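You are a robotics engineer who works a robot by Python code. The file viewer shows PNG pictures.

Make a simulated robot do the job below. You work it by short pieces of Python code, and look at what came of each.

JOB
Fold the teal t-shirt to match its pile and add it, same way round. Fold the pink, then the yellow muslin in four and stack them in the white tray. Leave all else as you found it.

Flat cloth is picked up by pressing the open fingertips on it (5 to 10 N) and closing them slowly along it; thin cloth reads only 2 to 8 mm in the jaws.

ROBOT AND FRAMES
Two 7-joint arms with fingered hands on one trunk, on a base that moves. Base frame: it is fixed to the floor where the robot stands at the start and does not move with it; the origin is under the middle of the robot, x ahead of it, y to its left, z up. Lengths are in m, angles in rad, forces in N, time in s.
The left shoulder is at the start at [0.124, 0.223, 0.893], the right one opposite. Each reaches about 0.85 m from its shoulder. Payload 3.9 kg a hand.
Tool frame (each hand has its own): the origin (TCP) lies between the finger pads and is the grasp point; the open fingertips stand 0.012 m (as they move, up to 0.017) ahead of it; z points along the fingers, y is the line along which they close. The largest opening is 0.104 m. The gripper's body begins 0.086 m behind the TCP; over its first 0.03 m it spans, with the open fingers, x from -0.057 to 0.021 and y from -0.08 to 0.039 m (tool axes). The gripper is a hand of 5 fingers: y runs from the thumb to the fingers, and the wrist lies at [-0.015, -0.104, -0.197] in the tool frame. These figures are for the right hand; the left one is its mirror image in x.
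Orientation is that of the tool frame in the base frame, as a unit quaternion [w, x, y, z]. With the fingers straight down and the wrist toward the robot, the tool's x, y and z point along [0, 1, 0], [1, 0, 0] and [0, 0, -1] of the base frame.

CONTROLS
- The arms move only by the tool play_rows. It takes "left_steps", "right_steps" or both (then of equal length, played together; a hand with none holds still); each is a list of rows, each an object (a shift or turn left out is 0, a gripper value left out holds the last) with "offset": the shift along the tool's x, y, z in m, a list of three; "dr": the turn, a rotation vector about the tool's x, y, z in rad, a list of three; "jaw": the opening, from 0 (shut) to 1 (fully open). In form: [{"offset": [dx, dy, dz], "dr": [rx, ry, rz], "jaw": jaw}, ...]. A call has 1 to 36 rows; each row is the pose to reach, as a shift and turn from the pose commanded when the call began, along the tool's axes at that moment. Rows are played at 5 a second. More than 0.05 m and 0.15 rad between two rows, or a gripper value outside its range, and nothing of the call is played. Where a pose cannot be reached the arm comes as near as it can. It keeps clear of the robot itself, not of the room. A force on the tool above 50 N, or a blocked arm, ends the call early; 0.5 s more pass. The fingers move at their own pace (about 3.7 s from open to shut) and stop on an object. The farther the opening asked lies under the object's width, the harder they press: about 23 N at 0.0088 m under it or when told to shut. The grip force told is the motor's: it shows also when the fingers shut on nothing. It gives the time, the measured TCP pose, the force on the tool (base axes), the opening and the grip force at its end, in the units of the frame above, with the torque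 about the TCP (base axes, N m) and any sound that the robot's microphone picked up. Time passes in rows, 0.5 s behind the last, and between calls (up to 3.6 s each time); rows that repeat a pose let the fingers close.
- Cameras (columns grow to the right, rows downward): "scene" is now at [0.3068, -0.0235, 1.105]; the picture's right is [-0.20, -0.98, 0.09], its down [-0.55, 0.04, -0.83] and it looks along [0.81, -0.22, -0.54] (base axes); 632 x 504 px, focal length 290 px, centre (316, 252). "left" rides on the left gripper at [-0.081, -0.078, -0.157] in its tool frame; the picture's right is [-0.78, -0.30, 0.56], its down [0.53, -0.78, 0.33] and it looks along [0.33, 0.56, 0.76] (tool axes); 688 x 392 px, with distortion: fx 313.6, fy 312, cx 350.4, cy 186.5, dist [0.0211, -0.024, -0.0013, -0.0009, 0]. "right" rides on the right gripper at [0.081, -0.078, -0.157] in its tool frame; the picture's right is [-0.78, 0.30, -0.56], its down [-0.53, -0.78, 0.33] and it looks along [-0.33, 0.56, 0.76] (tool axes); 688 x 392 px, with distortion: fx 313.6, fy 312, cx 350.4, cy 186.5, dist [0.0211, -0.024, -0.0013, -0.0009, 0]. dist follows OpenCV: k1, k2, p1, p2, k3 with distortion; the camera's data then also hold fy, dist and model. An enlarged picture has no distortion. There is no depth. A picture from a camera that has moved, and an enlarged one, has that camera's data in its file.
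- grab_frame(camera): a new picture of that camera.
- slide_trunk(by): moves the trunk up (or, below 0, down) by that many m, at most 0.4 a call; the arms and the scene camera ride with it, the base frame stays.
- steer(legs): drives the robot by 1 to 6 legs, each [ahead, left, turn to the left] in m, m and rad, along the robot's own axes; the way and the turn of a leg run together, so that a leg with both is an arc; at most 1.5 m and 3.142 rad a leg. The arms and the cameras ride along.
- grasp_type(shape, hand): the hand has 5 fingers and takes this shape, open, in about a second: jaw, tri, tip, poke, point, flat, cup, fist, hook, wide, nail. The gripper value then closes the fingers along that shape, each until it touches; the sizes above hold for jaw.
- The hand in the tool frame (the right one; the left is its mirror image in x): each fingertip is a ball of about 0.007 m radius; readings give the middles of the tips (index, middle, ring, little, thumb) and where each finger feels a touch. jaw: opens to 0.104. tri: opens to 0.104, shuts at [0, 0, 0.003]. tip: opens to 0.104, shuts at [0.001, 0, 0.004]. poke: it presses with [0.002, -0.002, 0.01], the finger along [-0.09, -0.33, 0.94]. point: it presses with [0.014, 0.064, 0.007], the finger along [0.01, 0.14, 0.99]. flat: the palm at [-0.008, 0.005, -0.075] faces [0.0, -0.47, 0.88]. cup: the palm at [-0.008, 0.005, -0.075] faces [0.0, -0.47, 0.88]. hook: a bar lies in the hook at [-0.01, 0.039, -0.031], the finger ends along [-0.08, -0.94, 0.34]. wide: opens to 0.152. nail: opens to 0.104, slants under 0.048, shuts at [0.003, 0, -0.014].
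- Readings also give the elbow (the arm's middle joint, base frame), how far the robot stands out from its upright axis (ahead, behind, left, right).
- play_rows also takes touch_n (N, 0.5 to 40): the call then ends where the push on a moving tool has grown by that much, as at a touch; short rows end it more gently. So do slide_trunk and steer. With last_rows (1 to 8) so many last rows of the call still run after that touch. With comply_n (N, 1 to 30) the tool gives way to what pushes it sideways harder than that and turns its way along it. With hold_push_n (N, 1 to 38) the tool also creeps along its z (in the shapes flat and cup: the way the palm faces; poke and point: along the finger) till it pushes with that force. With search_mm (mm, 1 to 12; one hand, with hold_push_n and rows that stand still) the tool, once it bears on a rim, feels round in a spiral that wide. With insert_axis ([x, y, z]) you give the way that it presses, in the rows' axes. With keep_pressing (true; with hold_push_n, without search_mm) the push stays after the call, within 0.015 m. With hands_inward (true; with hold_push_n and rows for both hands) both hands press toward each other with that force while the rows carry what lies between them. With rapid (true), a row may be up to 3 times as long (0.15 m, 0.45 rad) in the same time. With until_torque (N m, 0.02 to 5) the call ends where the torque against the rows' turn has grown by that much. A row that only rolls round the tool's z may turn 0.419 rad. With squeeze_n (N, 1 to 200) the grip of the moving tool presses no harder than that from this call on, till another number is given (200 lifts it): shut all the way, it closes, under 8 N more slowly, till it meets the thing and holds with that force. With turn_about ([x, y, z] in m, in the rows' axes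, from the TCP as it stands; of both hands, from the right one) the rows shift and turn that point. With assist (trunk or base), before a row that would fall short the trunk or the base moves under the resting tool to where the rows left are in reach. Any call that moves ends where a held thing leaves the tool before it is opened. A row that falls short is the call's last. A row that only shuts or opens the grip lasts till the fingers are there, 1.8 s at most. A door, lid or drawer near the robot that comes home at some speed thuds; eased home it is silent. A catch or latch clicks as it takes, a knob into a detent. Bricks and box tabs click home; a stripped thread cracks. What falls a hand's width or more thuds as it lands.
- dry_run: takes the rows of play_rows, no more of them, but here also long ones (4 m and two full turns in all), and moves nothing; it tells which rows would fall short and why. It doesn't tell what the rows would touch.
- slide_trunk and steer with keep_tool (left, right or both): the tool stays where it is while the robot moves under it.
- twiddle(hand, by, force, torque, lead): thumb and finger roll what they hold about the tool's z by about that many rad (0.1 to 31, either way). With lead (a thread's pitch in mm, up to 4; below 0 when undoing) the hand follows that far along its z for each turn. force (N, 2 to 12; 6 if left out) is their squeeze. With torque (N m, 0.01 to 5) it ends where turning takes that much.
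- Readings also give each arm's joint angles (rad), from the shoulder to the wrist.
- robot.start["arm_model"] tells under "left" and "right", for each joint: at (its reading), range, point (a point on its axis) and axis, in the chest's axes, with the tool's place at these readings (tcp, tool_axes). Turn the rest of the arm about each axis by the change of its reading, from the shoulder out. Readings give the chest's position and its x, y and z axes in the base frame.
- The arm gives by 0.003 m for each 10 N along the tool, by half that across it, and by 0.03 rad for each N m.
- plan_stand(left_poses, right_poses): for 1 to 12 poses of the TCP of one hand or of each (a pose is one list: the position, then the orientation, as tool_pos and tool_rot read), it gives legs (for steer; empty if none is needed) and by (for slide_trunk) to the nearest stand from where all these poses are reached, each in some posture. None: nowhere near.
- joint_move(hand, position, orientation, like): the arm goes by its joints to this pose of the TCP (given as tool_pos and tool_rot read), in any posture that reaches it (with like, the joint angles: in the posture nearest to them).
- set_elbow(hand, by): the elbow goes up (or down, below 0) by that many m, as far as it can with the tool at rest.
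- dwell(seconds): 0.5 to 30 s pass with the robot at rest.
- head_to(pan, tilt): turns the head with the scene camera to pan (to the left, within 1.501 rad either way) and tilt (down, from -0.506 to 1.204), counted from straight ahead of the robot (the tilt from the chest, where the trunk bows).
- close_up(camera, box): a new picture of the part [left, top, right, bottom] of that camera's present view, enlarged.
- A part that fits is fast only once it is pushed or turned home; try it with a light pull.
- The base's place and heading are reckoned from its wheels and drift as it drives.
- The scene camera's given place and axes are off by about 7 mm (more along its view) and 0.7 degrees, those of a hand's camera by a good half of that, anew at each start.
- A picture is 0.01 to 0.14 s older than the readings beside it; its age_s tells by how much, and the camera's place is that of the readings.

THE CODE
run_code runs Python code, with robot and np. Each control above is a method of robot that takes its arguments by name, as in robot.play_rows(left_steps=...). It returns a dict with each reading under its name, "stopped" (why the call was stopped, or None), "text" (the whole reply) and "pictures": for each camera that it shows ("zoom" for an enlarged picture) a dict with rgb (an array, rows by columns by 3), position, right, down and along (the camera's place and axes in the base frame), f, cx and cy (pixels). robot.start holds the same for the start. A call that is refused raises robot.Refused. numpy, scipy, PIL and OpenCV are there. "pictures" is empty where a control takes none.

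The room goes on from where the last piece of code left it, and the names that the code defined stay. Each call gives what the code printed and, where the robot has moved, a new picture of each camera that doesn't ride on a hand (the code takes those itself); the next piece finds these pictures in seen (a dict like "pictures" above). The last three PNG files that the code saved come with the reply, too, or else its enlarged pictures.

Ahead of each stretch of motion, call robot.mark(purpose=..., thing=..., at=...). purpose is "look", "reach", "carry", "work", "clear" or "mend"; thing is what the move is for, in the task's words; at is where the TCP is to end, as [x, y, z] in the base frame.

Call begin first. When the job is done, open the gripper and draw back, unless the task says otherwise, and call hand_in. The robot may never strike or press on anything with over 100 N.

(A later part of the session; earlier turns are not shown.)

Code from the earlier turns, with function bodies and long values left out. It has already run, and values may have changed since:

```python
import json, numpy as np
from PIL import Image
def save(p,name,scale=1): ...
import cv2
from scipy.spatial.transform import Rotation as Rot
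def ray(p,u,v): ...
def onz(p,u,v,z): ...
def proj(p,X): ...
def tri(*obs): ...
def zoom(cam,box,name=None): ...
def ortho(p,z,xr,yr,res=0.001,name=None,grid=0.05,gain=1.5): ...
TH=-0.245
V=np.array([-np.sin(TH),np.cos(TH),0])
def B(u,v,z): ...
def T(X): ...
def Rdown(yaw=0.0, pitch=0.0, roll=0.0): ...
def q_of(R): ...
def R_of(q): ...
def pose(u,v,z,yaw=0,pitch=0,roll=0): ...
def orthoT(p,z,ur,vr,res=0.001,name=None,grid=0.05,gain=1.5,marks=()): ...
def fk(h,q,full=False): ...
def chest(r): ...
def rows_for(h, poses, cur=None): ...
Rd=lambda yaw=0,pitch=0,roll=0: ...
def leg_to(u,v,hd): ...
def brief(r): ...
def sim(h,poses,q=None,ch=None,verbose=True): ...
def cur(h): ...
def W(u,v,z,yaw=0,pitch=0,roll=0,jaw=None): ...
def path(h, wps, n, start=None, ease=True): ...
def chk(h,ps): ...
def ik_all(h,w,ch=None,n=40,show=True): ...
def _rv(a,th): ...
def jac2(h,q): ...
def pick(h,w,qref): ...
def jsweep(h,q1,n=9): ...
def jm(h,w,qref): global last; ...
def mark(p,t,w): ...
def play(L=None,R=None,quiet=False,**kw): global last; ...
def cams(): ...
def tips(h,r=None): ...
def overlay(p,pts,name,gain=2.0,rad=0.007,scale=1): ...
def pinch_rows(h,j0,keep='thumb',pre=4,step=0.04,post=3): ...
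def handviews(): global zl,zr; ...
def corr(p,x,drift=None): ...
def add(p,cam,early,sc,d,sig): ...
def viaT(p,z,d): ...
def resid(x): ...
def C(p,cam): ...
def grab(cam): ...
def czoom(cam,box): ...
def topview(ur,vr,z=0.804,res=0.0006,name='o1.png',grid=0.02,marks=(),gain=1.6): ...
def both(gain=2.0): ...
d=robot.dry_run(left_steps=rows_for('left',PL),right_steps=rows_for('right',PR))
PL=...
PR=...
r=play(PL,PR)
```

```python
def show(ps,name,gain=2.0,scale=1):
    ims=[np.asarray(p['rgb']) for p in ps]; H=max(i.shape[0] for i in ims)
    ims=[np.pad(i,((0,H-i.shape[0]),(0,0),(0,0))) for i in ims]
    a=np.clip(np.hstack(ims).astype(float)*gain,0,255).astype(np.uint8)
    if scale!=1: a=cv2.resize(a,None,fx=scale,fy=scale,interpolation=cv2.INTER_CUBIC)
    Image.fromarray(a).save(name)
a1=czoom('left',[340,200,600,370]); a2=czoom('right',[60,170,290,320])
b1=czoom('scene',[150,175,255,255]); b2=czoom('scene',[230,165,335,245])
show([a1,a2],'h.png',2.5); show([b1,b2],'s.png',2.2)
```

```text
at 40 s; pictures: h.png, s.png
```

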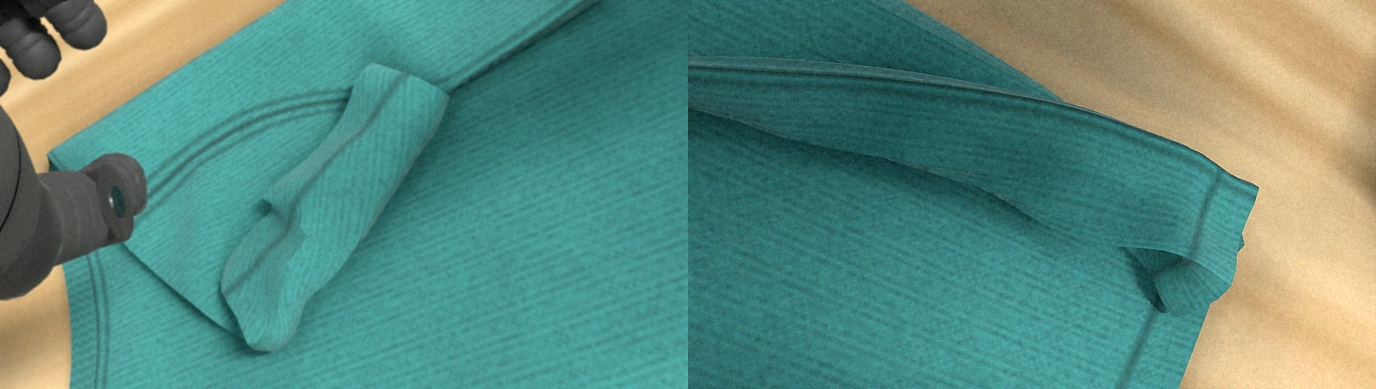

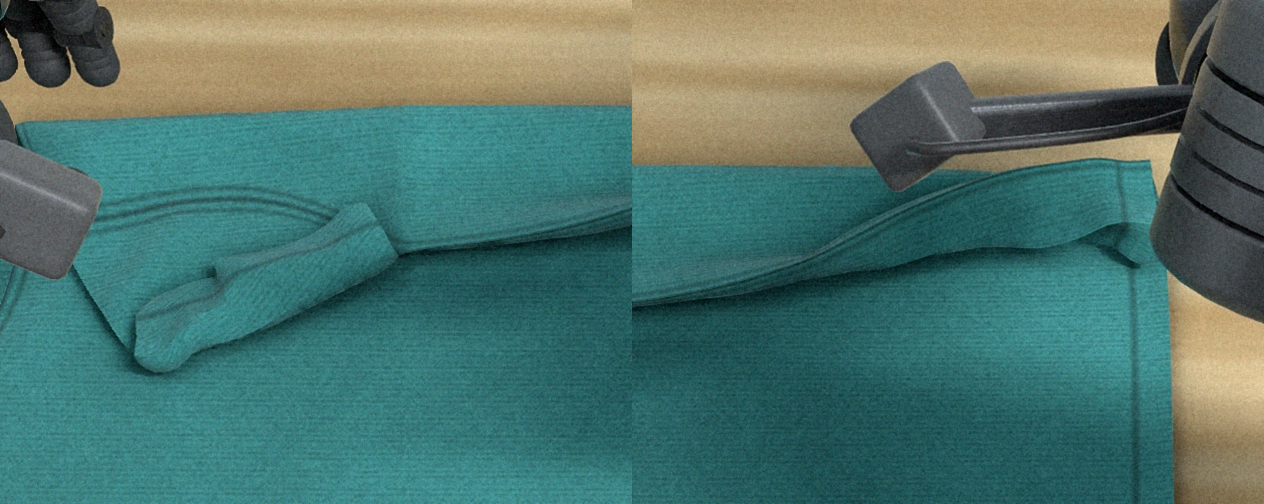

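```python
for n,a,b in [('hem corner',(570,187),(519,160)),('stitch-edge',(531,172),(485,158)),('crest stitch',(508,252),(487,224)),('crest low',(478,312),(506,267)),('stitch on body',(462,318),(502,272))]:
    X,e=tri((a2,*a),(b2,*b)); print(n,T(X),e)
for n,a,b in [('sleeve low corner',(366,64),(357,202)),('armpit crest',(448,93),(398,254)),('notch',(261,203),(215,267)),('tip',(222,290),(135,318)),('crest end',(265,350),(160,372))]:
    X,e=tri((a1,*a),(b1,*b)); print(n,T(X),e)
# side seam edge: intersect rays of both cameras
def curve3d(pa,pts_a,pb,pts_b):
    from scipy.interpolate import interp1d
    pb_=np.array(pts_b,float); s=np.linspace(0,len(pb_)-1,300); dense=interp1d(np.arange(len(pb_)),pb_,axis=0)(s); out=[]
    for a in pts_a:
        best=min((tri((pa,*a),(pb,*b)) for b in dense),key=lambda t:t[1][0]); out.append(T(best[0])); print(a,T(best[0]),best[1])
    return out
curve3d(a2,[(10,58),(150,62),(260,78),(370,102),(450,130),(505,152)],b2,[(0,297),(70,286),(130,268),(190,245),(250,213),(310,186),(370,171),(430,162),(470,158),(519,160)]);
```

```text
hem corner [0.9853 0.1741 0.8317] [0.0009, 0.0009]
stitch-edge [0.978  0.1884 0.8408] [0.002, 0.002]
crest stitch [0.9471 0.1864 0.8431] [0.0011, 0.0011]
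crest low [0.945  0.1798 0.8135] [0.0006, 0.0006]
stitch on body [0.9432 0.1821 0.8113] [0.0015, 0.0015]
sleeve low corner [0.9387 0.4352 0.8276] [0.0003, 0.0003]
armpit crest [0.9178 0.4173 0.8217] [0.0001, 0.0001]
notch [0.9155 0.4935 0.815 ] [0.0006, 0.0006]
tip [0.8853 0.5134 0.8272] [0.0007, 0.0007]
crest end [0.8716 0.5114 0.8065] [0.0012, 0.0012]
(10, 58) [0.9214 0.2891 0.8726] [0.0, 0.0]
(150, 62) [0.941  0.2762 0.8595] [0.0, 0.0]
(260, 78) [0.9409 0.2557 0.8734] [0.0001, 0.0001]
(370, 102) [0.954  0.2354 0.8654] [0.0, 0.0]
(450, 130) [0.9574 0.2164 0.8659] [0.0, 0.0]
(505, 152) [0.9568 0.2025 0.8695] [0.0, 0.0]
at 40 s; pictures: none, as the robot has not moved
```

```python
def FT(h,u,v,z,yaw=0,pitch=0,roll=0,jaw=0.29,which='middle'):
    # TCP pose that puts a fingertip ball's middle at u,v,z
    s=1 if h=='left' else -1
    t={'middle':[0.0107*s,0.007+0.052*jaw,0.004],'index':[-0.006*s,0.007+0.052*jaw,0.004],'thumb':[0,-0.008-0.052*jaw,0.003]}[which]
    R=Rdown(yaw,pitch,roll); return (B(u,v,z)-R@np.array(t),R,jaw)
def seq(h,segs,start=None):
    out=[]; st=start
    for wps,n,*e in segs:
        out+=path(h,wps,n,start=st,ease=e[0] if e else True); st=out[-1]
    return out
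kl=dict(yaw=0.45,pitch=-0.25,jaw=0.55); kr=dict(yaw=0,pitch=-0.25,jaw=0.55)
PL=seq('left',[([FT('left',0.945,0.49,0.86,**kl),FT('left',0.947,0.49,0.818,**kl)],13),([FT('left',0.90,0.467,0.8175,**kl),FT('left',0.858,0.446,0.8155,**kl)],13,False),([FT('left',0.845,0.44,0.835,**kl),FT('left',0.86,0.46,0.91,yaw=0.2,pitch=0.0,jaw=0.55)],6)])
PR=seq('right',[([FT('right',1.02,0.19,0.86,**kr),FT('right',1.022,0.192,0.8205,**kr)],13),([FT('right',0.985,0.192,0.8195,**kr),FT('right',0.95,0.192,0.8175,**kr),FT('right',0.912,0.192,0.816,**kr)],13,False),([FT('right',0.897,0.19,0.835,**kr),FT('right',0.90,0.14,0.91,yaw=0,pitch=0,jaw=0.55)],6)])
print(chk('left',PL),chk('right',PR)); sim('left',PL); sim('right',PR)
d=robot.dry_run(left_steps=rows_for('left',PL),right_steps=rows_for('right',PR)); print(d['text'].split('\n')[0])
def ok(L=None,R=None):
    a={}
    if L is not None: a['left_steps']=rows_for('left',L)
    if R is not None: a['right_steps']=rows_for('right',R)
    t=robot.dry_run(**a)['text']; good='would fall short' not in t
    if not good: print('\n'.join(l for l in t.split('\n') if 'fingertips' not in l))
    return good
if ok(PL,PR):
    mark('reach','teal t-shirt',PR[12]); play(PL[:13],PR[:13]); handviews()
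```

```text
(np.float64(0.0214), 0.102) (np.float64(0.0257), 0.078)
left maxerr 0.0003 elbow max v 0.511 min z 0.907 wrist max v 0.502 end elbow [0.496 0.481 0.914] q [-0.    0.24  0.02  2.38  0.08 -1.73  0.3 ]
right maxerr 0.0003 elbow max v -0.049 min z 1.005 wrist max v 0.188 end elbow [ 0.708 -0.149  1.023] q [ 0.81  0.39 -1.19  2.08  0.29 -1.77  1.27]
every row is in reach
t=43.7 stopped=None
 left uvz=[0.9215 0.4664 0.8304] gap=0.0560 grip=0.0 F=[-0.3 -0.1 -0.1] elbow=[0.589 0.472 0.932]
 right uvz=[0.9885 0.2029 0.8337] gap=0.0556 grip=0.1 F=[-0.1 -0.1  0.1] elbow=[ 0.748 -0.051  1.041]
 base uv=[0.4709 0.1777] hd=0.003 out=[0.59, 0.34, 0.36, 0.31] chest=[0.4432 0.1794 1.2334]
  left joints allow a turn about the tool's z of: [2.793, -2.443]
  right joints allow a turn about the tool's z of: [1.047, -1.571]
at 44 s; pictures: scene, h.png
```

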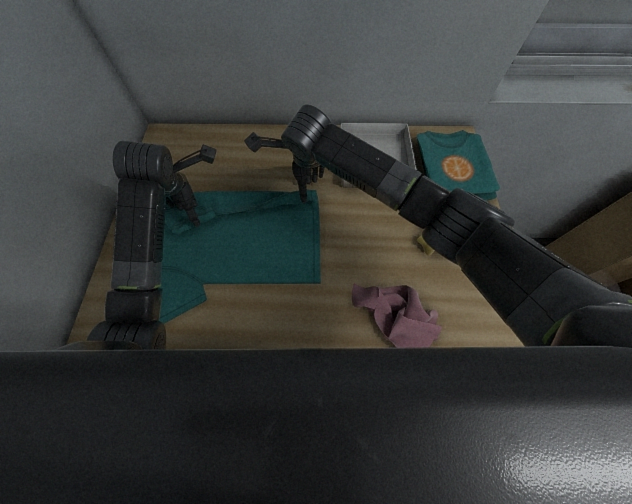

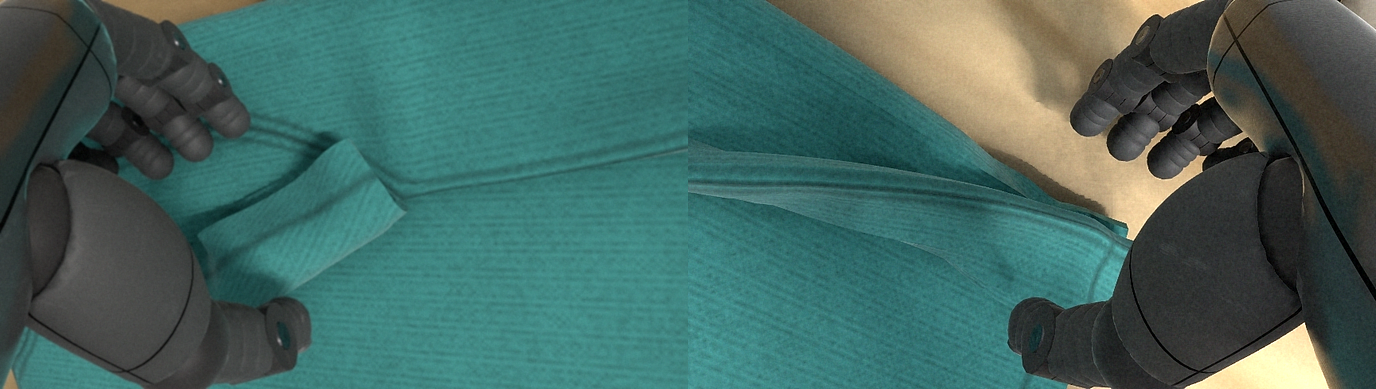

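```python
mark('work','teal t-shirt',PR[25]); play(PL[13:],PR[13:]); both(); topview((0.62,1.2),(0.12,0.7));
```

```text
t=48.6 stopped=None
 left uvz=[0.8264 0.4422 0.9141] gap=0.0560 grip=0.1 F=[ 0.   0.  -0.1] elbow=[0.495 0.518 0.926]
 right uvz=[0.8639 0.1508 0.9142] gap=0.0556 grip=0.1 F=[-0.2 -0.1 -0.3] elbow=[ 0.709 -0.149  1.02 ]
 base uv=[0.4709 0.1777] hd=0.003 out=[0.46, 0.34, 0.4, 0.4] chest=[0.4418 0.1789 1.2326]
  left joints allow a turn about the tool's z of: [4.363, -1.047]
  right joints allow a turn about the tool's z of: [0.349, -4.363]
at 49 s; pictures: scene, b.png, o1.png
```

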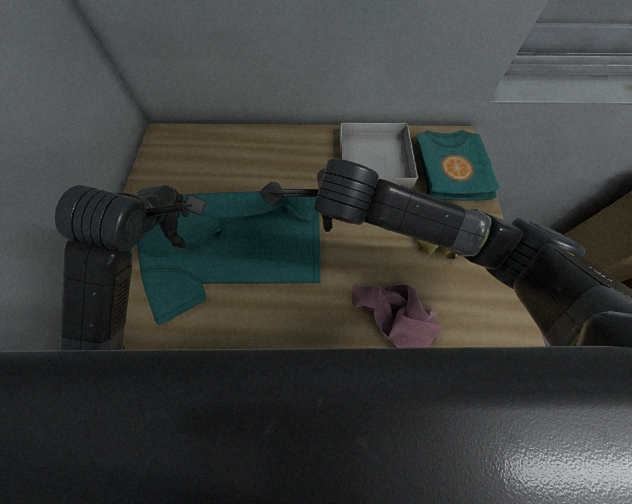

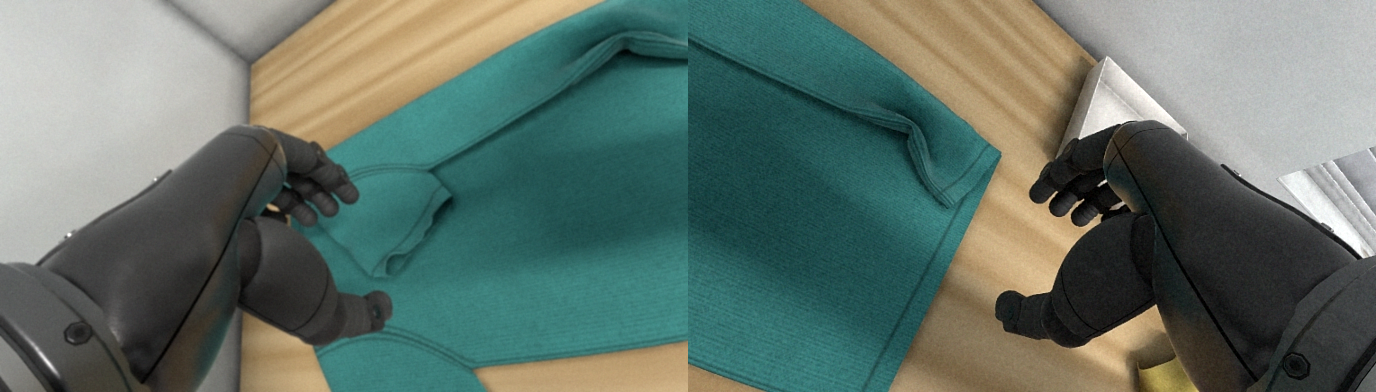

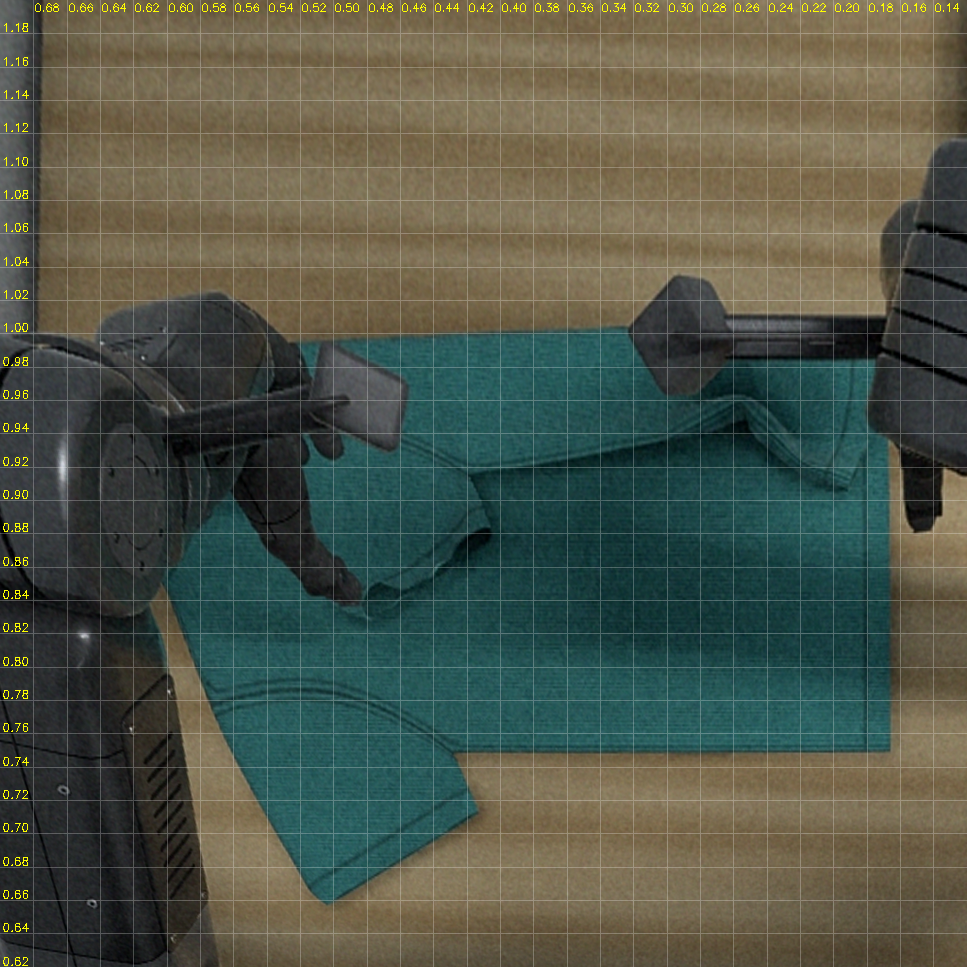

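```python
kr=dict(yaw=0.3,pitch=-0.2,jaw=0.55)
PR=seq('right',[([FT('right',0.975,0.26,0.87,**kr),FT('right',0.985,0.275,0.822,**kr)],11),([FT('right',0.95,0.26,0.818,**kr),FT('right',0.925,0.24,0.8155,**kr),FT('right',0.918,0.21,0.8145,**kr),FT('right',0.917,0.185,0.8145,**kr)],14,False),([FT('right',0.915,0.172,0.835,**kr),W(0.87,0.14,0.91,jaw=0.29)],7)])
print(chk('right',PR))
if ok(None,PR):
    mark('work','teal t-shirt',PR[24]); play(None,PR); both(); topview((0.62,1.2),(0.12,0.7));
```

```text
(np.float64(0.0244), 0.094)
t=55.6 stopped=None
 left uvz=[0.8265 0.4424 0.9143] gap=0.0560 grip=0.1 F=[ 0.1 -0.1  0. ] elbow=[0.495 0.518 0.927]
 right uvz=[0.8699 0.1404 0.9101] gap=0.0312 grip=0.1 F=[-0.1  0.3 -0.4] elbow=[ 0.706 -0.16   1.023]
 base uv=[0.4709 0.1777] hd=0.003 out=[0.46, 0.34, 0.4, 0.41] chest=[0.4418 0.1789 1.2335]
  right joints allow a turn about the tool's z of: [0.349, -4.189]
at 56 s; pictures: scene, b.png, o1.png
```

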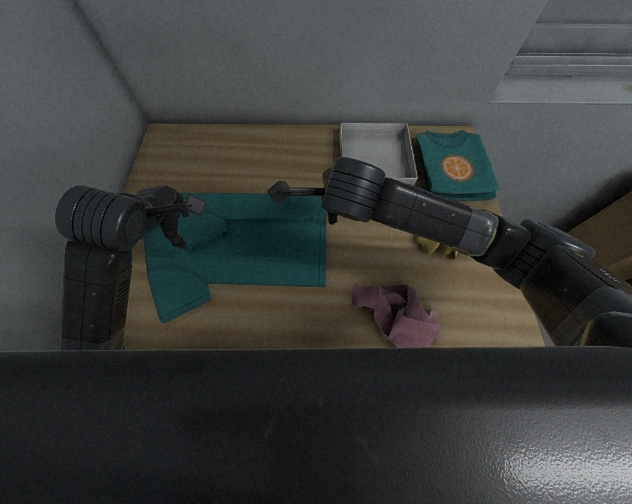

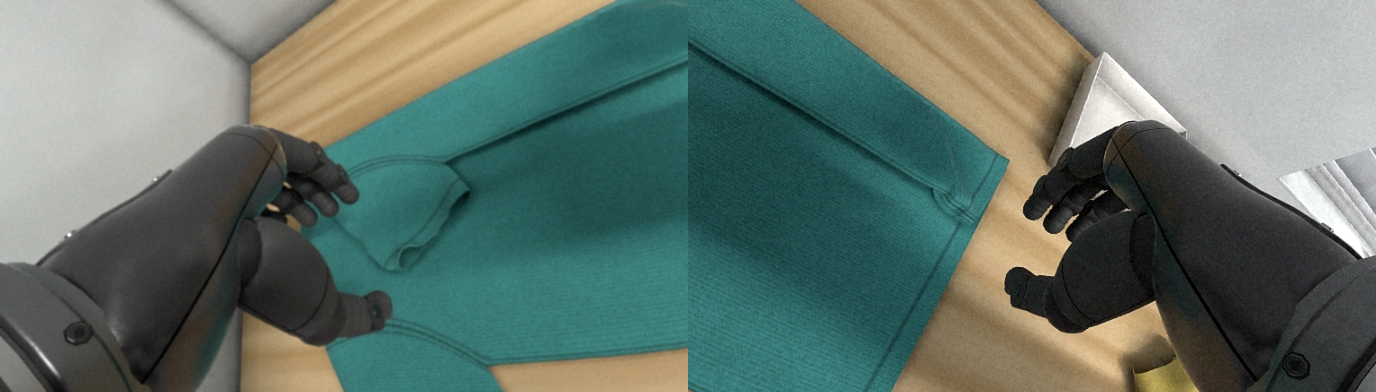

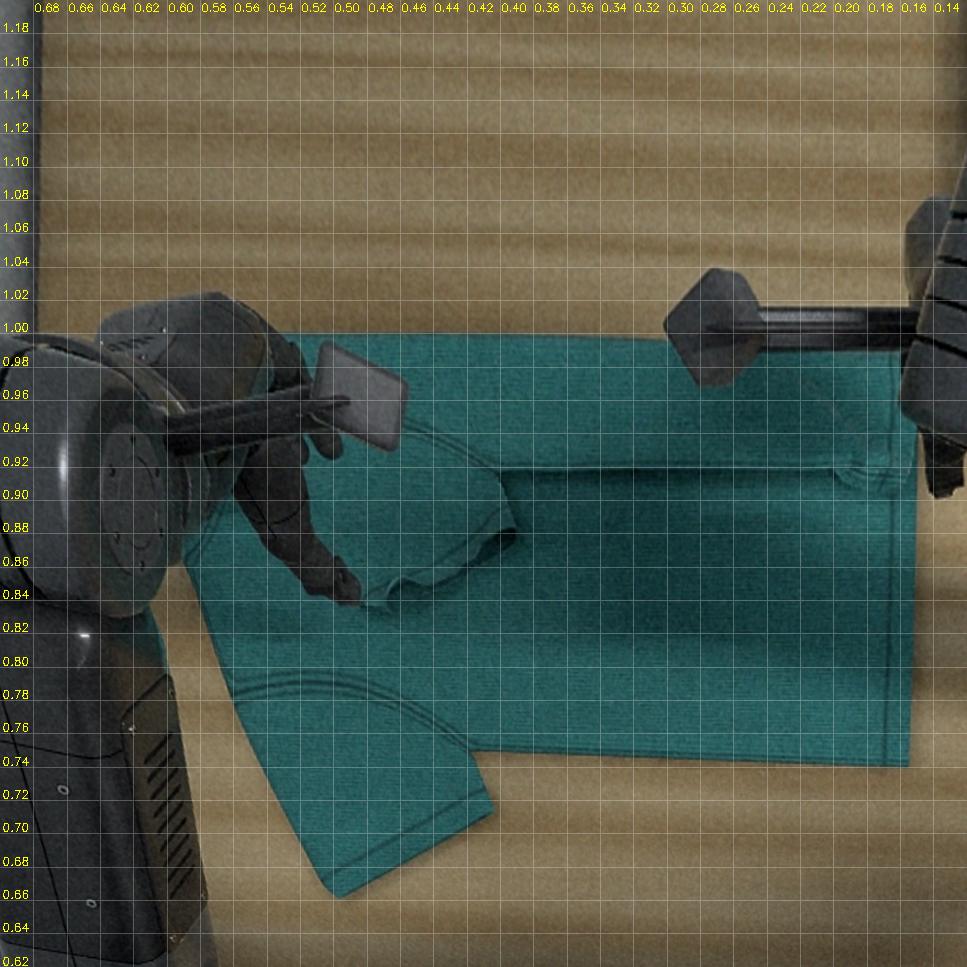

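```python
mark('reach','teal t-shirt',W(0.80,0.14,0.91))
r=robot.steer(legs=[[-0.075,0,0]]); last=r; brief(r)
PL=path('left',[W(0.70,0.485,0.885,jaw=0.29),W(0.678,0.495,0.85,jaw=0.29)],9)
PR=path('right',[W(0.765,0.172,0.885,jaw=0.29),W(0.752,0.18,0.85,jaw=0.29)],9)
sim('left',PL); sim('right',PR)
if ok(PL,PR):
    mark('reach','teal t-shirt',PL[-1]); play(PL,PR)
    Lc,Rc=grab('left'),grab('right')
    def handtop(h,z=0.804,half=0.08,res=0.0003,name=None,c=None,marks=None):
        p=grab(h); c=T(last[h+'_tool_pos']) if c is None else c
        return orthoT(p,z,(c[0]-half,c[0]+half),(c[1]-half,c[1]+half),res=res,grid=0.02,gain=2.2,marks=[T(t) for t in tips(h)] if marks is None else marks,name=name)
    Image.fromarray(np.hstack([handtop('left')[:530],handtop('right')[:530]])).save('h.png')
    topview((0.6,1.05),(0.1,0.66));
```

```text
t=57.3 stopped=None
 left uvz=[0.7518 0.4421 0.914 ] gap=0.0560 grip=0.1 F=[ 0.1  0.  -0.2] elbow=[0.42  0.517 0.927]
 right uvz=[0.7958 0.1398 0.91  ] gap=0.0312 grip=0.0 F=[-0.2  0.4 -0.4] elbow=[ 0.632 -0.161  1.023]
 base uv=[0.3969 0.1797] hd=0.000 out=[0.46, 0.34, 0.4, 0.41] chest=[0.3672 0.1786 1.2335]
left maxerr 0.0003 elbow max v 0.557 min z 0.928 wrist max v 0.510 end elbow [0.285 0.548 0.964] q [-0.48  0.45  0.25  2.38  0.43 -1.27  0.16]
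right maxerr 0.0003 elbow max v -0.130 min z 0.992 wrist max v 0.165 end elbow [ 0.609 -0.13   0.992] q [ 0.69  0.33 -1.33  2.02  0.11 -1.71  1.36]
t=60.2 stopped=None
 left uvz=[0.6775 0.4951 0.8499] gap=0.0300 grip=0.0 F=[ 0.  -0.1  0. ] elbow=[0.284 0.546 0.966]
 right uvz=[0.7529 0.1801 0.8507] gap=0.0312 grip=0.0 F=[-0.   0.2 -0.2] elbow=[ 0.612 -0.131  0.991]
 base uv=[0.3971 0.1798] hd=0.000 out=[0.42, 0.34, 0.44, 0.37] chest=[0.3667 0.1791 1.2334]
  left joints allow a turn about the tool's z of: [4.189, -1.222]
  right joints allow a turn about the tool's z of: [0.349, -4.363]
at 60 s; pictures: scene, h.png, o1.png
```

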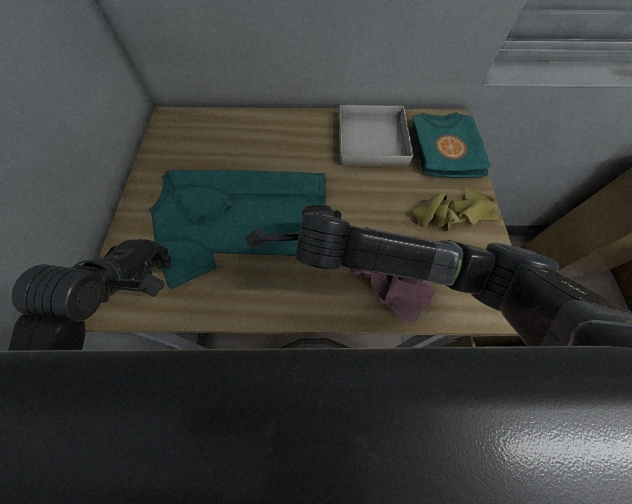

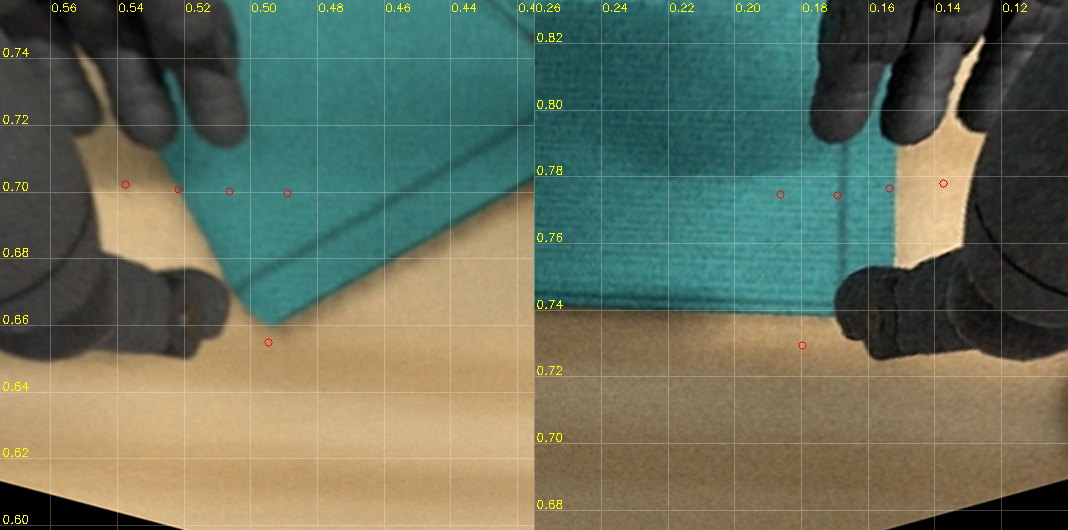

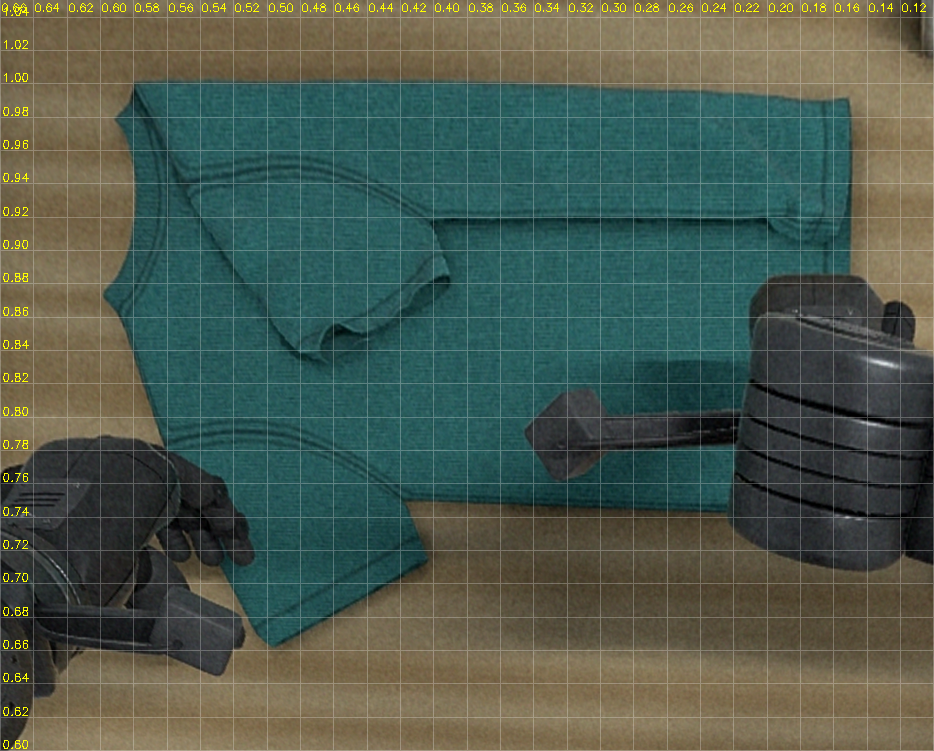

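```python
zz=(0.838,0.829,0.823,0.819,0.816,0.813,0.81)
PL=[W(0.6765,0.494,z) for z in zz]; PR=[W(0.754,0.177,z) for z in zz]
mark('reach','teal t-shirt',W(0.6765,0.494,0.815)); play(PL,PR,touch_n=3)
PL=pinch_rows('left',0.29,keep='fingers',pre=3,post=2); PR=pinch_rows('right',0.29,keep='fingers',pre=3,post=2)
mark('work','teal t-shirt',PL[-1]); r=play(PL,PR,hold_push_n=7)
print(r['left_fingertips'],r['right_fingertips'])
handviews(); topview((0.6,1.05),(0.1,0.66),marks=[T(t) for h in('left','right') for t in tips(h)]);
```

```text
t=62.9 stopped=stopped in row 7 (right hand): the force on the tool changed by as much as was asked; the commanded pose now lies on the row's line, as far along as the tool got
 left uvz=[0.6768 0.4942 0.8146] gap=0.0302 grip=0.0 F=[ 0.  -0.1  1.3] elbow=[0.276 0.537 0.965]
 right uvz=[0.7539 0.177  0.8145] gap=0.0292 grip=0.1 F=[-0.5  0.2  2.3] elbow=[ 0.599 -0.135  0.982]
 base uv=[0.3971 0.1798] hd=0.000 out=[0.42, 0.34, 0.43, 0.38] chest=[0.3662 0.179  1.2334]
  left joints allow a turn about the tool's z of: [4.189, -0.873]
  right joints allow a turn about the tool's z of: [0.698, -4.363]
  stopped in row 7 (right hand): the force on the tool changed by as much as was asked; the commanded pose now lies on the row's line, as far along as the tool got
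t=65.6 stopped=None
 left uvz=[0.6892 0.493  0.8132] gap=0.0072 grip=23.1 F=[-1.7 -1.5  7.9] elbow=[0.289 0.537 0.96 ]
 right uvz=[0.7663 0.1762 0.8129] gap=0.0060 grip=23.6 F=[-0.9 -1.2  8.5] elbow=[ 0.601 -0.134  0.984]
 base uv=[0.397  0.1798] hd=0.000 out=[0.42, 0.34, 0.43, 0.38] chest=[0.365  0.1781 1.2335]
  left_mean force: [-1.9, 0.54, 8.02]
  right_mean force: [-1.44, -0.66, 8.09]
  left joints allow a turn about the tool's z of: [4.014, -0.873]
  right joints allow a turn about the tool's z of: [0.698, -4.363]
[[-0.0049, 0.0106, 0.0031], [0.0108, 0.0049, 0.0009], [0.0271, 0.0064, 0.0002], [0.0423, 0.0083, -0.0113], [-0.0001, -0.0001, -0.0011]] [[0.0082, 0.0094, 0.0032], [-0.0101, 0.0084, 0.0023], [-0.0275, 0.0062, -0.0004], [-0.0431, 0.0076, -0.0121], [0.0007, 0.0021, -0.0024]]
at 66 s; pictures: scene, h.png, o1.png
```

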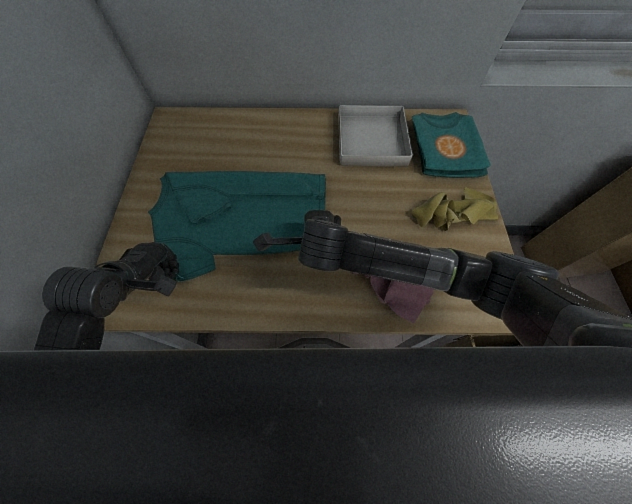

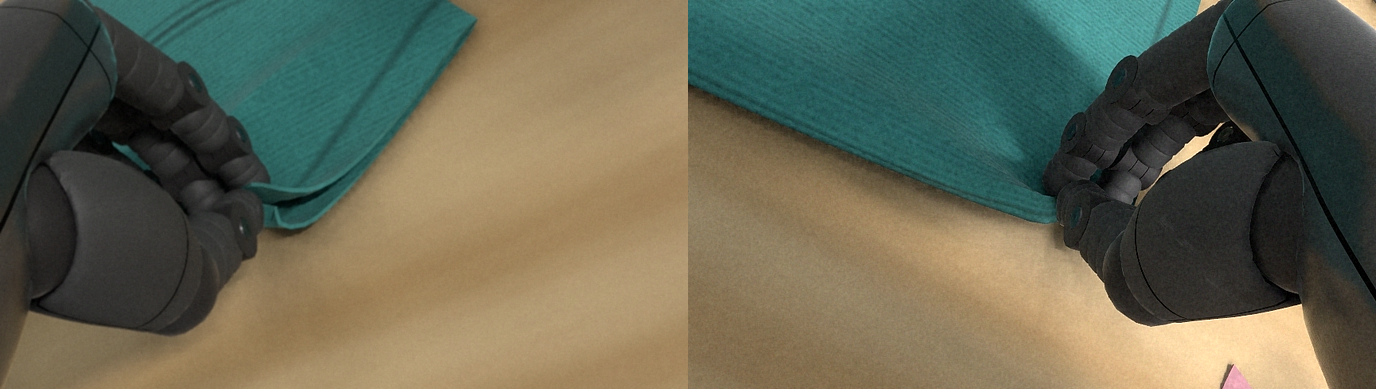

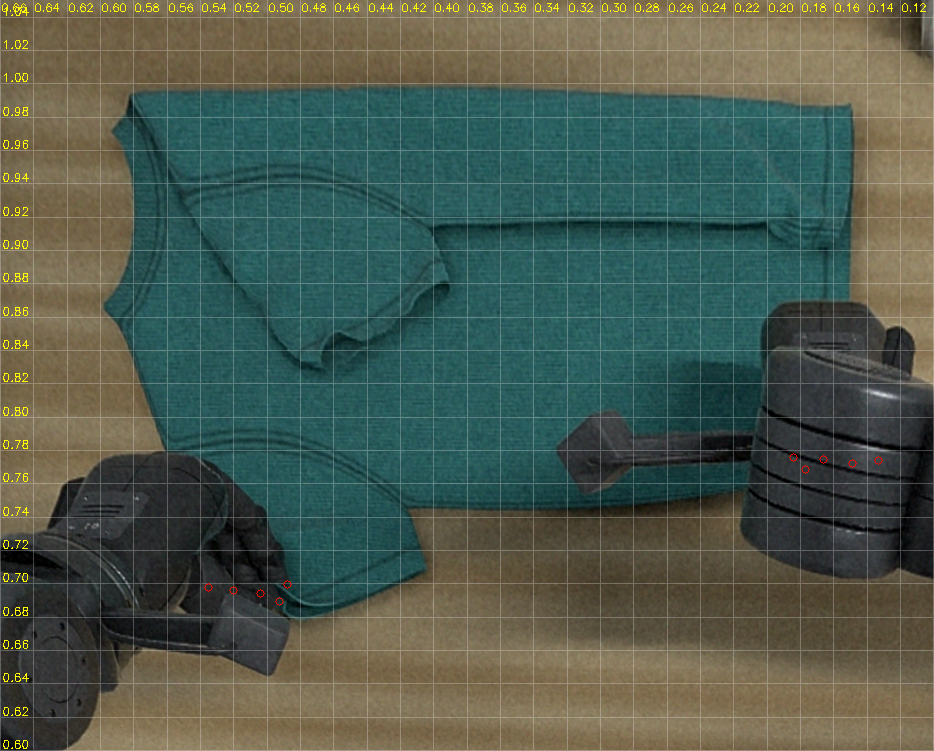

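```python
PL=path('left',[W(0.705,0.492,0.86,pitch=-0.03),W(0.76,0.49,0.915,pitch=-0.15),W(0.83,0.488,0.93,pitch=-0.28),W(0.905,0.485,0.895,pitch=-0.42),W(0.957,0.483,0.84,pitch=-0.5)],22)
PR=path('right',[W(0.771,0.176,0.832,pitch=-0.03),W(0.79,0.175,0.852,pitch=-0.15),W(0.817,0.174,0.858,pitch=-0.28),W(0.848,0.173,0.848,pitch=-0.42),W(0.868,0.172,0.832,pitch=-0.5)],22)
o=sim('left',PL); sim('right',PR)
if ok(PL,PR) and max(a[1][1] for a in o)<0.6:
    mark('work','teal t-shirt',PL[-1]); r=play(PL,PR); both(); topview((0.7,1.1),(0.1,0.66));
```

```text
left maxerr 0.0003 elbow max v 0.577 min z 0.951 wrist max v 0.509 end elbow [0.657 0.497 1.049] q [ 0.89  0.31 -0.33  0.85  0.45 -1.53  0.02]
right maxerr 0.0003 elbow max v -0.068 min z 0.986 wrist max v 0.162 end elbow [ 0.668 -0.068  1.042] q [ 0.92  0.13 -1.06  1.22  0.71 -1.57  0.88]
t=71.3 stopped=None
 left uvz=[0.9579 0.4839 0.8353] gap=0.0000 grip=22.9 F=[0.  0.  0.1] elbow=[0.658 0.498 1.045]
 right uvz=[0.8684 0.1728 0.8282] gap=0.0012 grip=23.3 F=[-0.2  0.5 -0.2] elbow=[ 0.67  -0.071  1.038]
 base uv=[0.3971 0.1798] hd=0.000 out=[0.64, 0.34, 0.39, 0.33] chest=[0.37   0.1791 1.2337]
  left joints allow a turn about the tool's z of: [0.524, -1.047]
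  right joints allow a turn about the tool's z of: [1.047, -1.571]
at 71 s; pictures: scene, b.png, o1.png
```

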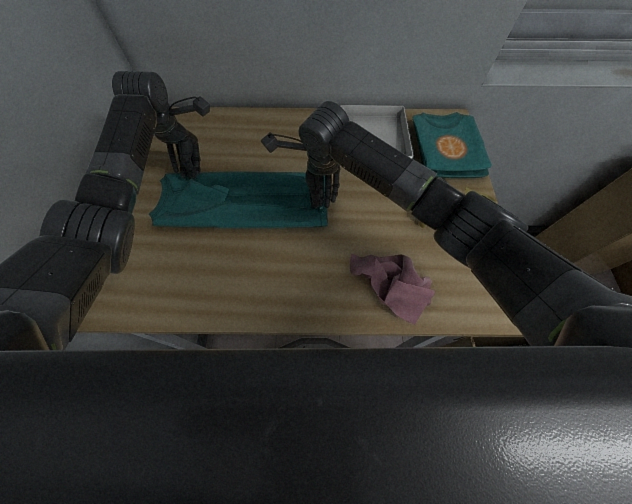

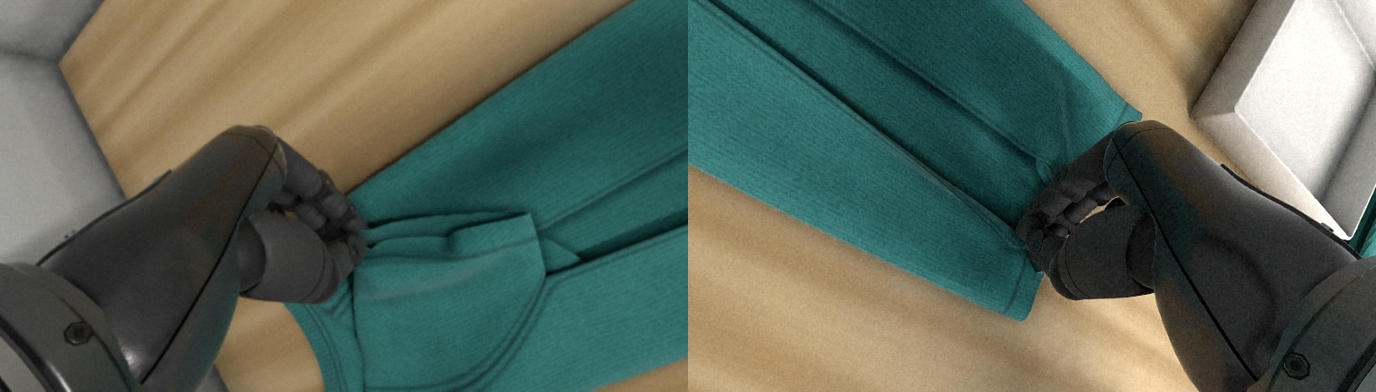

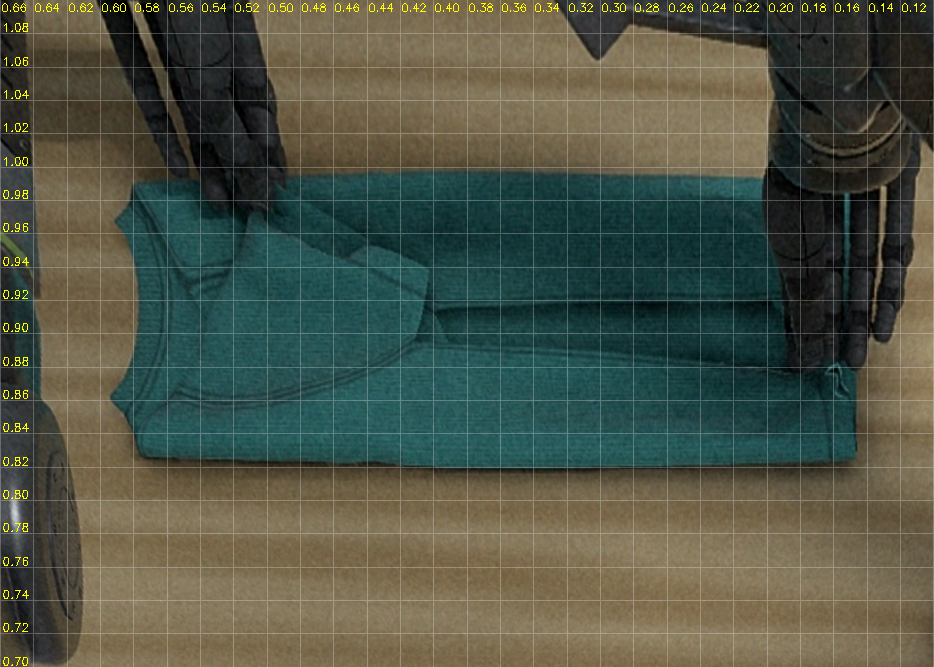

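```python
def rel(u,v,z,du,up,yaw=0,pitch=-0.5):
    a=[W(u+du*f,v,z-0.004*min(1,f*3),yaw=yaw,pitch=pitch,jaw=j) for f,j in((0,0.06),(0.08,0.12),(0.2,0.18),(0.4,0.24),(0.6,0.3),(0.8,0.3),(1,0.3))]
    return a
PL=rel(0.958,0.484,0.832,0.035,0); PL+=path('left',[W(0.995,0.484,0.86,pitch=-0.35,jaw=0.3),W(0.93,0.50,0.96,pitch=0.1,jaw=0.3)],10,start=PL[-1])
PR=rel(0.868,0.173,0.828,0.04,0); PR+=path('right',[W(0.912,0.173,0.86,pitch=-0.35,jaw=0.6),W(0.90,0.21,0.93,pitch=0,jaw=1.0)],10,start=PR[-1])
print(chk('left',PL),chk('right',PR))
if ok(PL,PR):
    mark('clear','teal t-shirt',PL[-1]); r=play(PL,PR); both(); topview((0.7,1.1),(0.1,0.66));
```

```text
(np.float64(0.0229), 0.088) (np.float64(0.0167), 0.073)
t=75.1 stopped=None
 left uvz=[0.9298 0.5    0.9604] gap=0.0310 grip=0.0 F=[0.2 0.  0.2] elbow=[0.552 0.565 0.99 ]
 right uvz=[0.9004 0.2098 0.9303] gap=0.1036 grip=0.0 F=[-0.3  0.  -0.3] elbow=[ 0.681 -0.079  1.055]
 base uv=[0.3971 0.1798] hd=0.000 out=[0.59, 0.34, 0.46, 0.32] chest=[0.3689 0.1797 1.234 ]
  left joints allow a turn about the tool's z of: [3.142, -3.491]
  right joints allow a turn about the tool's z of: [1.745, -2.443]
at 75 s; pictures: scene, b.png, o1.png
```

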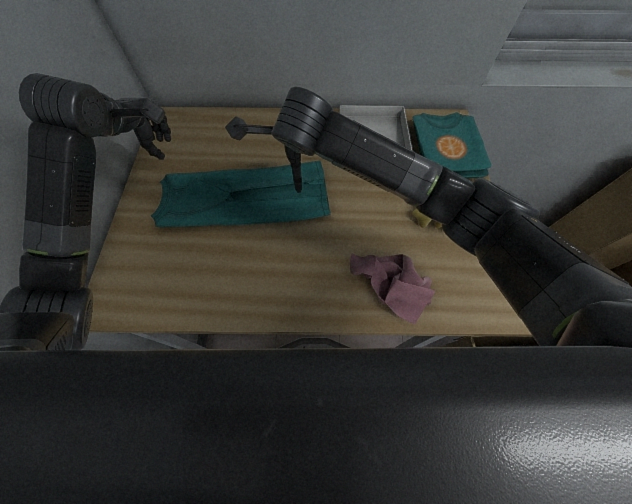

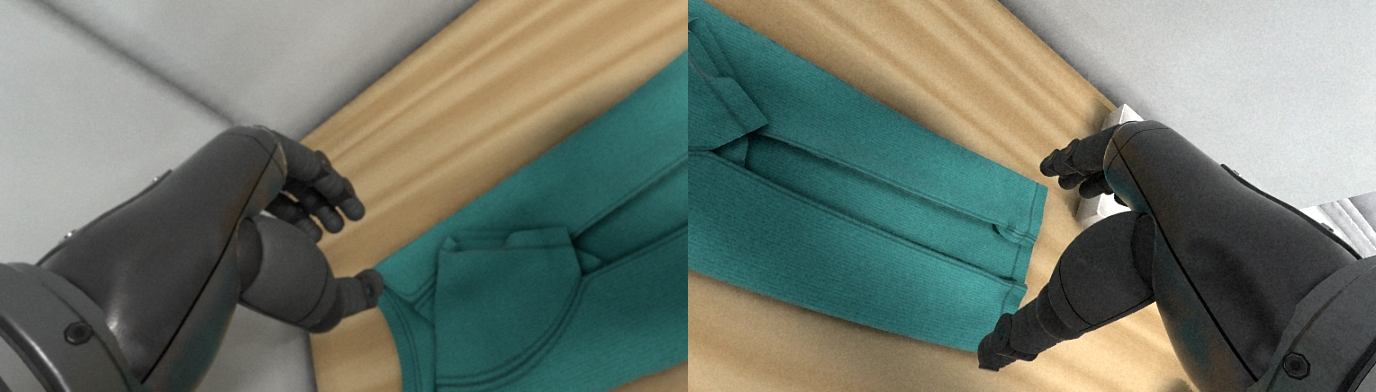

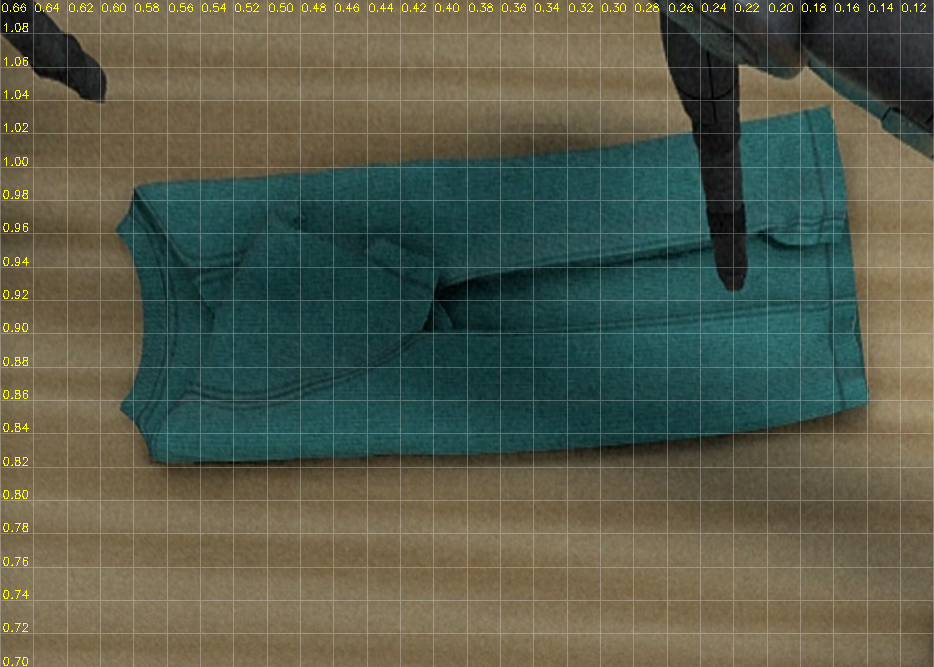

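```python
def Wt(u,v,z,yaw=0,tilt=0,roll=0,jaw=None,tyaw=0):
    # hand yawed, then tilted about the horizontal axis square to heading tyaw (tilt>0: fingers point forward)
    ax=Rot.from_euler('z',tyaw).apply(V)
    return (B(u,v,z),Rot.from_rotvec(-tilt*ax).as_matrix()@Rdown(yaw,0,roll),jaw)
def pz(w): return [float(a) for a in w[0]]+q_of(w[1])
def stand(L=None,R=None):
    a={}
    if L: a['left_poses']=[pz(w) for w in L]
    if R: a['right_poses']=[pz(w) for w in R]
    r=robot.plan_stand(**a); x,y,h=last['robot x, y, heading']
    if r.get('legs') is None: return r['text']
    for a_,l_,t_ in r['legs']:
        x+=a_*np.cos(h)-l_*np.sin(h); y+=a_*np.sin(h)+l_*np.cos(h); h+=t_
    return T([x,y,0])[:2].round(3),round(h-TH,3),r['by']
print('collar 2 hands',stand([Wt(1.19,-0.13,0.87,-0.55,-0.2)],[Wt(1.19,-0.255,0.87,0.55,-0.2)]))
print('collar 2 hands t0.2',stand([Wt(1.19,-0.13,0.87,-0.55,0.2)],[Wt(1.19,-0.255,0.87,0.55,0.2)]))
print('collar right',stand(None,[Wt(1.19,-0.19,0.87,0,-0.3)]))
print('collar left',stand([Wt(1.19,-0.19,0.87,0,-0.3)]))
print('fold 2 hands',stand([Wt(1.2,-0.13,1.08,-0.55,0.4),Wt(0.99,-0.13,0.87,-0.55,0.6)],[Wt(1.2,-0.255,1.08,0.55,0.4),Wt(0.99,-0.255,0.87,0.55,0.6)]))
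print('fold right',stand(None,[Wt(1.2,-0.19,1.08,0,0.4),Wt(0.99,-0.19,0.87,0,0.6)]))
print('far',stand([Wt(1.3,0.4,0.87)],[Wt(1.3,0.1,0.87)]))
print('far',stand([Wt(1.36,0.4,0.87)],[Wt(1.36,0.1,0.87)]))
print('far',stand([Wt(1.42,0.4,0.87)],[Wt(1.42,0.1,0.87)]))
```

```text
collar 2 hands legs: None
by: None
collar 2 hands t0.2 legs: None
by: None
collar right (array([0.547, 0.18 ]), 0.524, 0.0)
collar left (array([0.397, 0.105]), -1.571, -0.2)
fold 2 hands legs: None
by: None
fold right (array([0.547, 0.18 ]), 0.0, 0.0)
far (array([0.622, 0.255]), 0.0, 0.0)
far legs: None
by: None
far legs: None
by: None
at 75 s; pictures: scene
```

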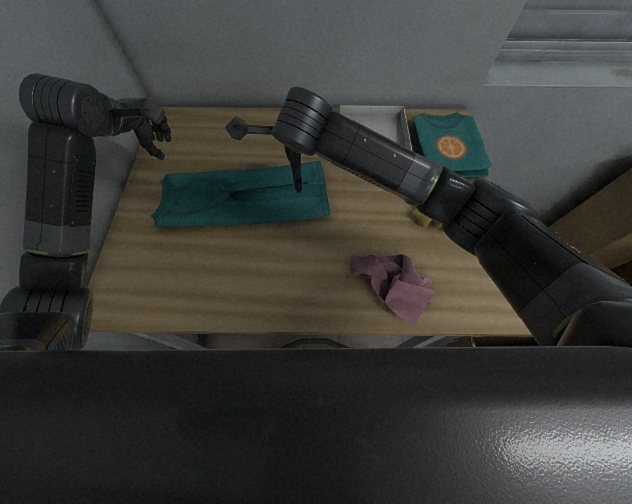

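```python
mark('reach','teal t-shirt',W(0.96,0.21,0.93))
r=robot.steer(legs=[[0.06,0,0]]); last=r; brief(r)
yl0,yr0=-1.2,-0.72
PL=path('left',[W(0.915,0.472,0.88,yaw=yl0*0.9,jaw=0.6),W(0.912,0.47,0.838,yaw=yl0,jaw=0.6)],16)
PR=path('right',[W(0.935,0.232,0.88,yaw=yr0*0.9,jaw=1),W(0.934,0.235,0.833,yaw=yr0,jaw=1)],16)
def turn_rows(n):
    L=[];R=[]
    c0=np.array([0.923,0.3525]); c1=np.array([0.94,0.25]); a0=np.arctan2(0.235-0.47,0.934-0.912)
    for k in range(1,n+1):
        t=k/n; t=t-0.5*np.sin(2*np.pi*t)/(2*np.pi); a=a0*(1-t); c=c0+(c1-c0)*t**2; d=np.array([np.cos(a),np.sin(a)])*(0.118+0.002*t)
        L.append((c-d,yl0+t*np.radians(87))); R.append((c+d,yr0+t*np.radians(80)))
    return L,R
TL,TR=turn_rows(10)
QL=PL+[W(*p,0.82,yaw=y) for p,y in TL]; QR=PR+[W(*p,0.817,yaw=y) for p,y in TR]
print(chk('left',PL),chk('right',PR)); o=sim('left',QL); sim('right',QR); print(ok(QL,QR))
```

```text
t=76.7 stopped=None
 left uvz=[0.9893 0.5001 0.9598] gap=0.0310 grip=0.2 F=[-0.1 -0.3  0.4] elbow=[0.611 0.564 0.99 ]
 right uvz=[0.9596 0.2103 0.9306] gap=0.1036 grip=0.0 F=[-0.1  0.2 -0.2] elbow=[ 0.74  -0.079  1.055]
 base uv=[0.4526 0.1779] hd=0.003 out=[0.59, 0.34, 0.46, 0.32] chest=[0.4292 0.1796 1.234 ]
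(np.float64(0.0152), 0.114) (np.float64(0.0122), 0.075)
left maxerr 0.0003 elbow max v 0.606 min z 0.905 wrist max v 0.573 end elbow [0.456 0.344 0.91 ] q [-0.08 -0.15 -0.49  2.01 -0.6  -1.49  0.64]
right maxerr 0.0003 elbow max v 0.023 min z 1.020 wrist max v 0.292 end elbow [ 0.754 -0.009  1.078] q [ 1.06 -0.05 -1.22  0.71  0.93 -0.75  0.06]
True
at 77 s; pictures: scene
```

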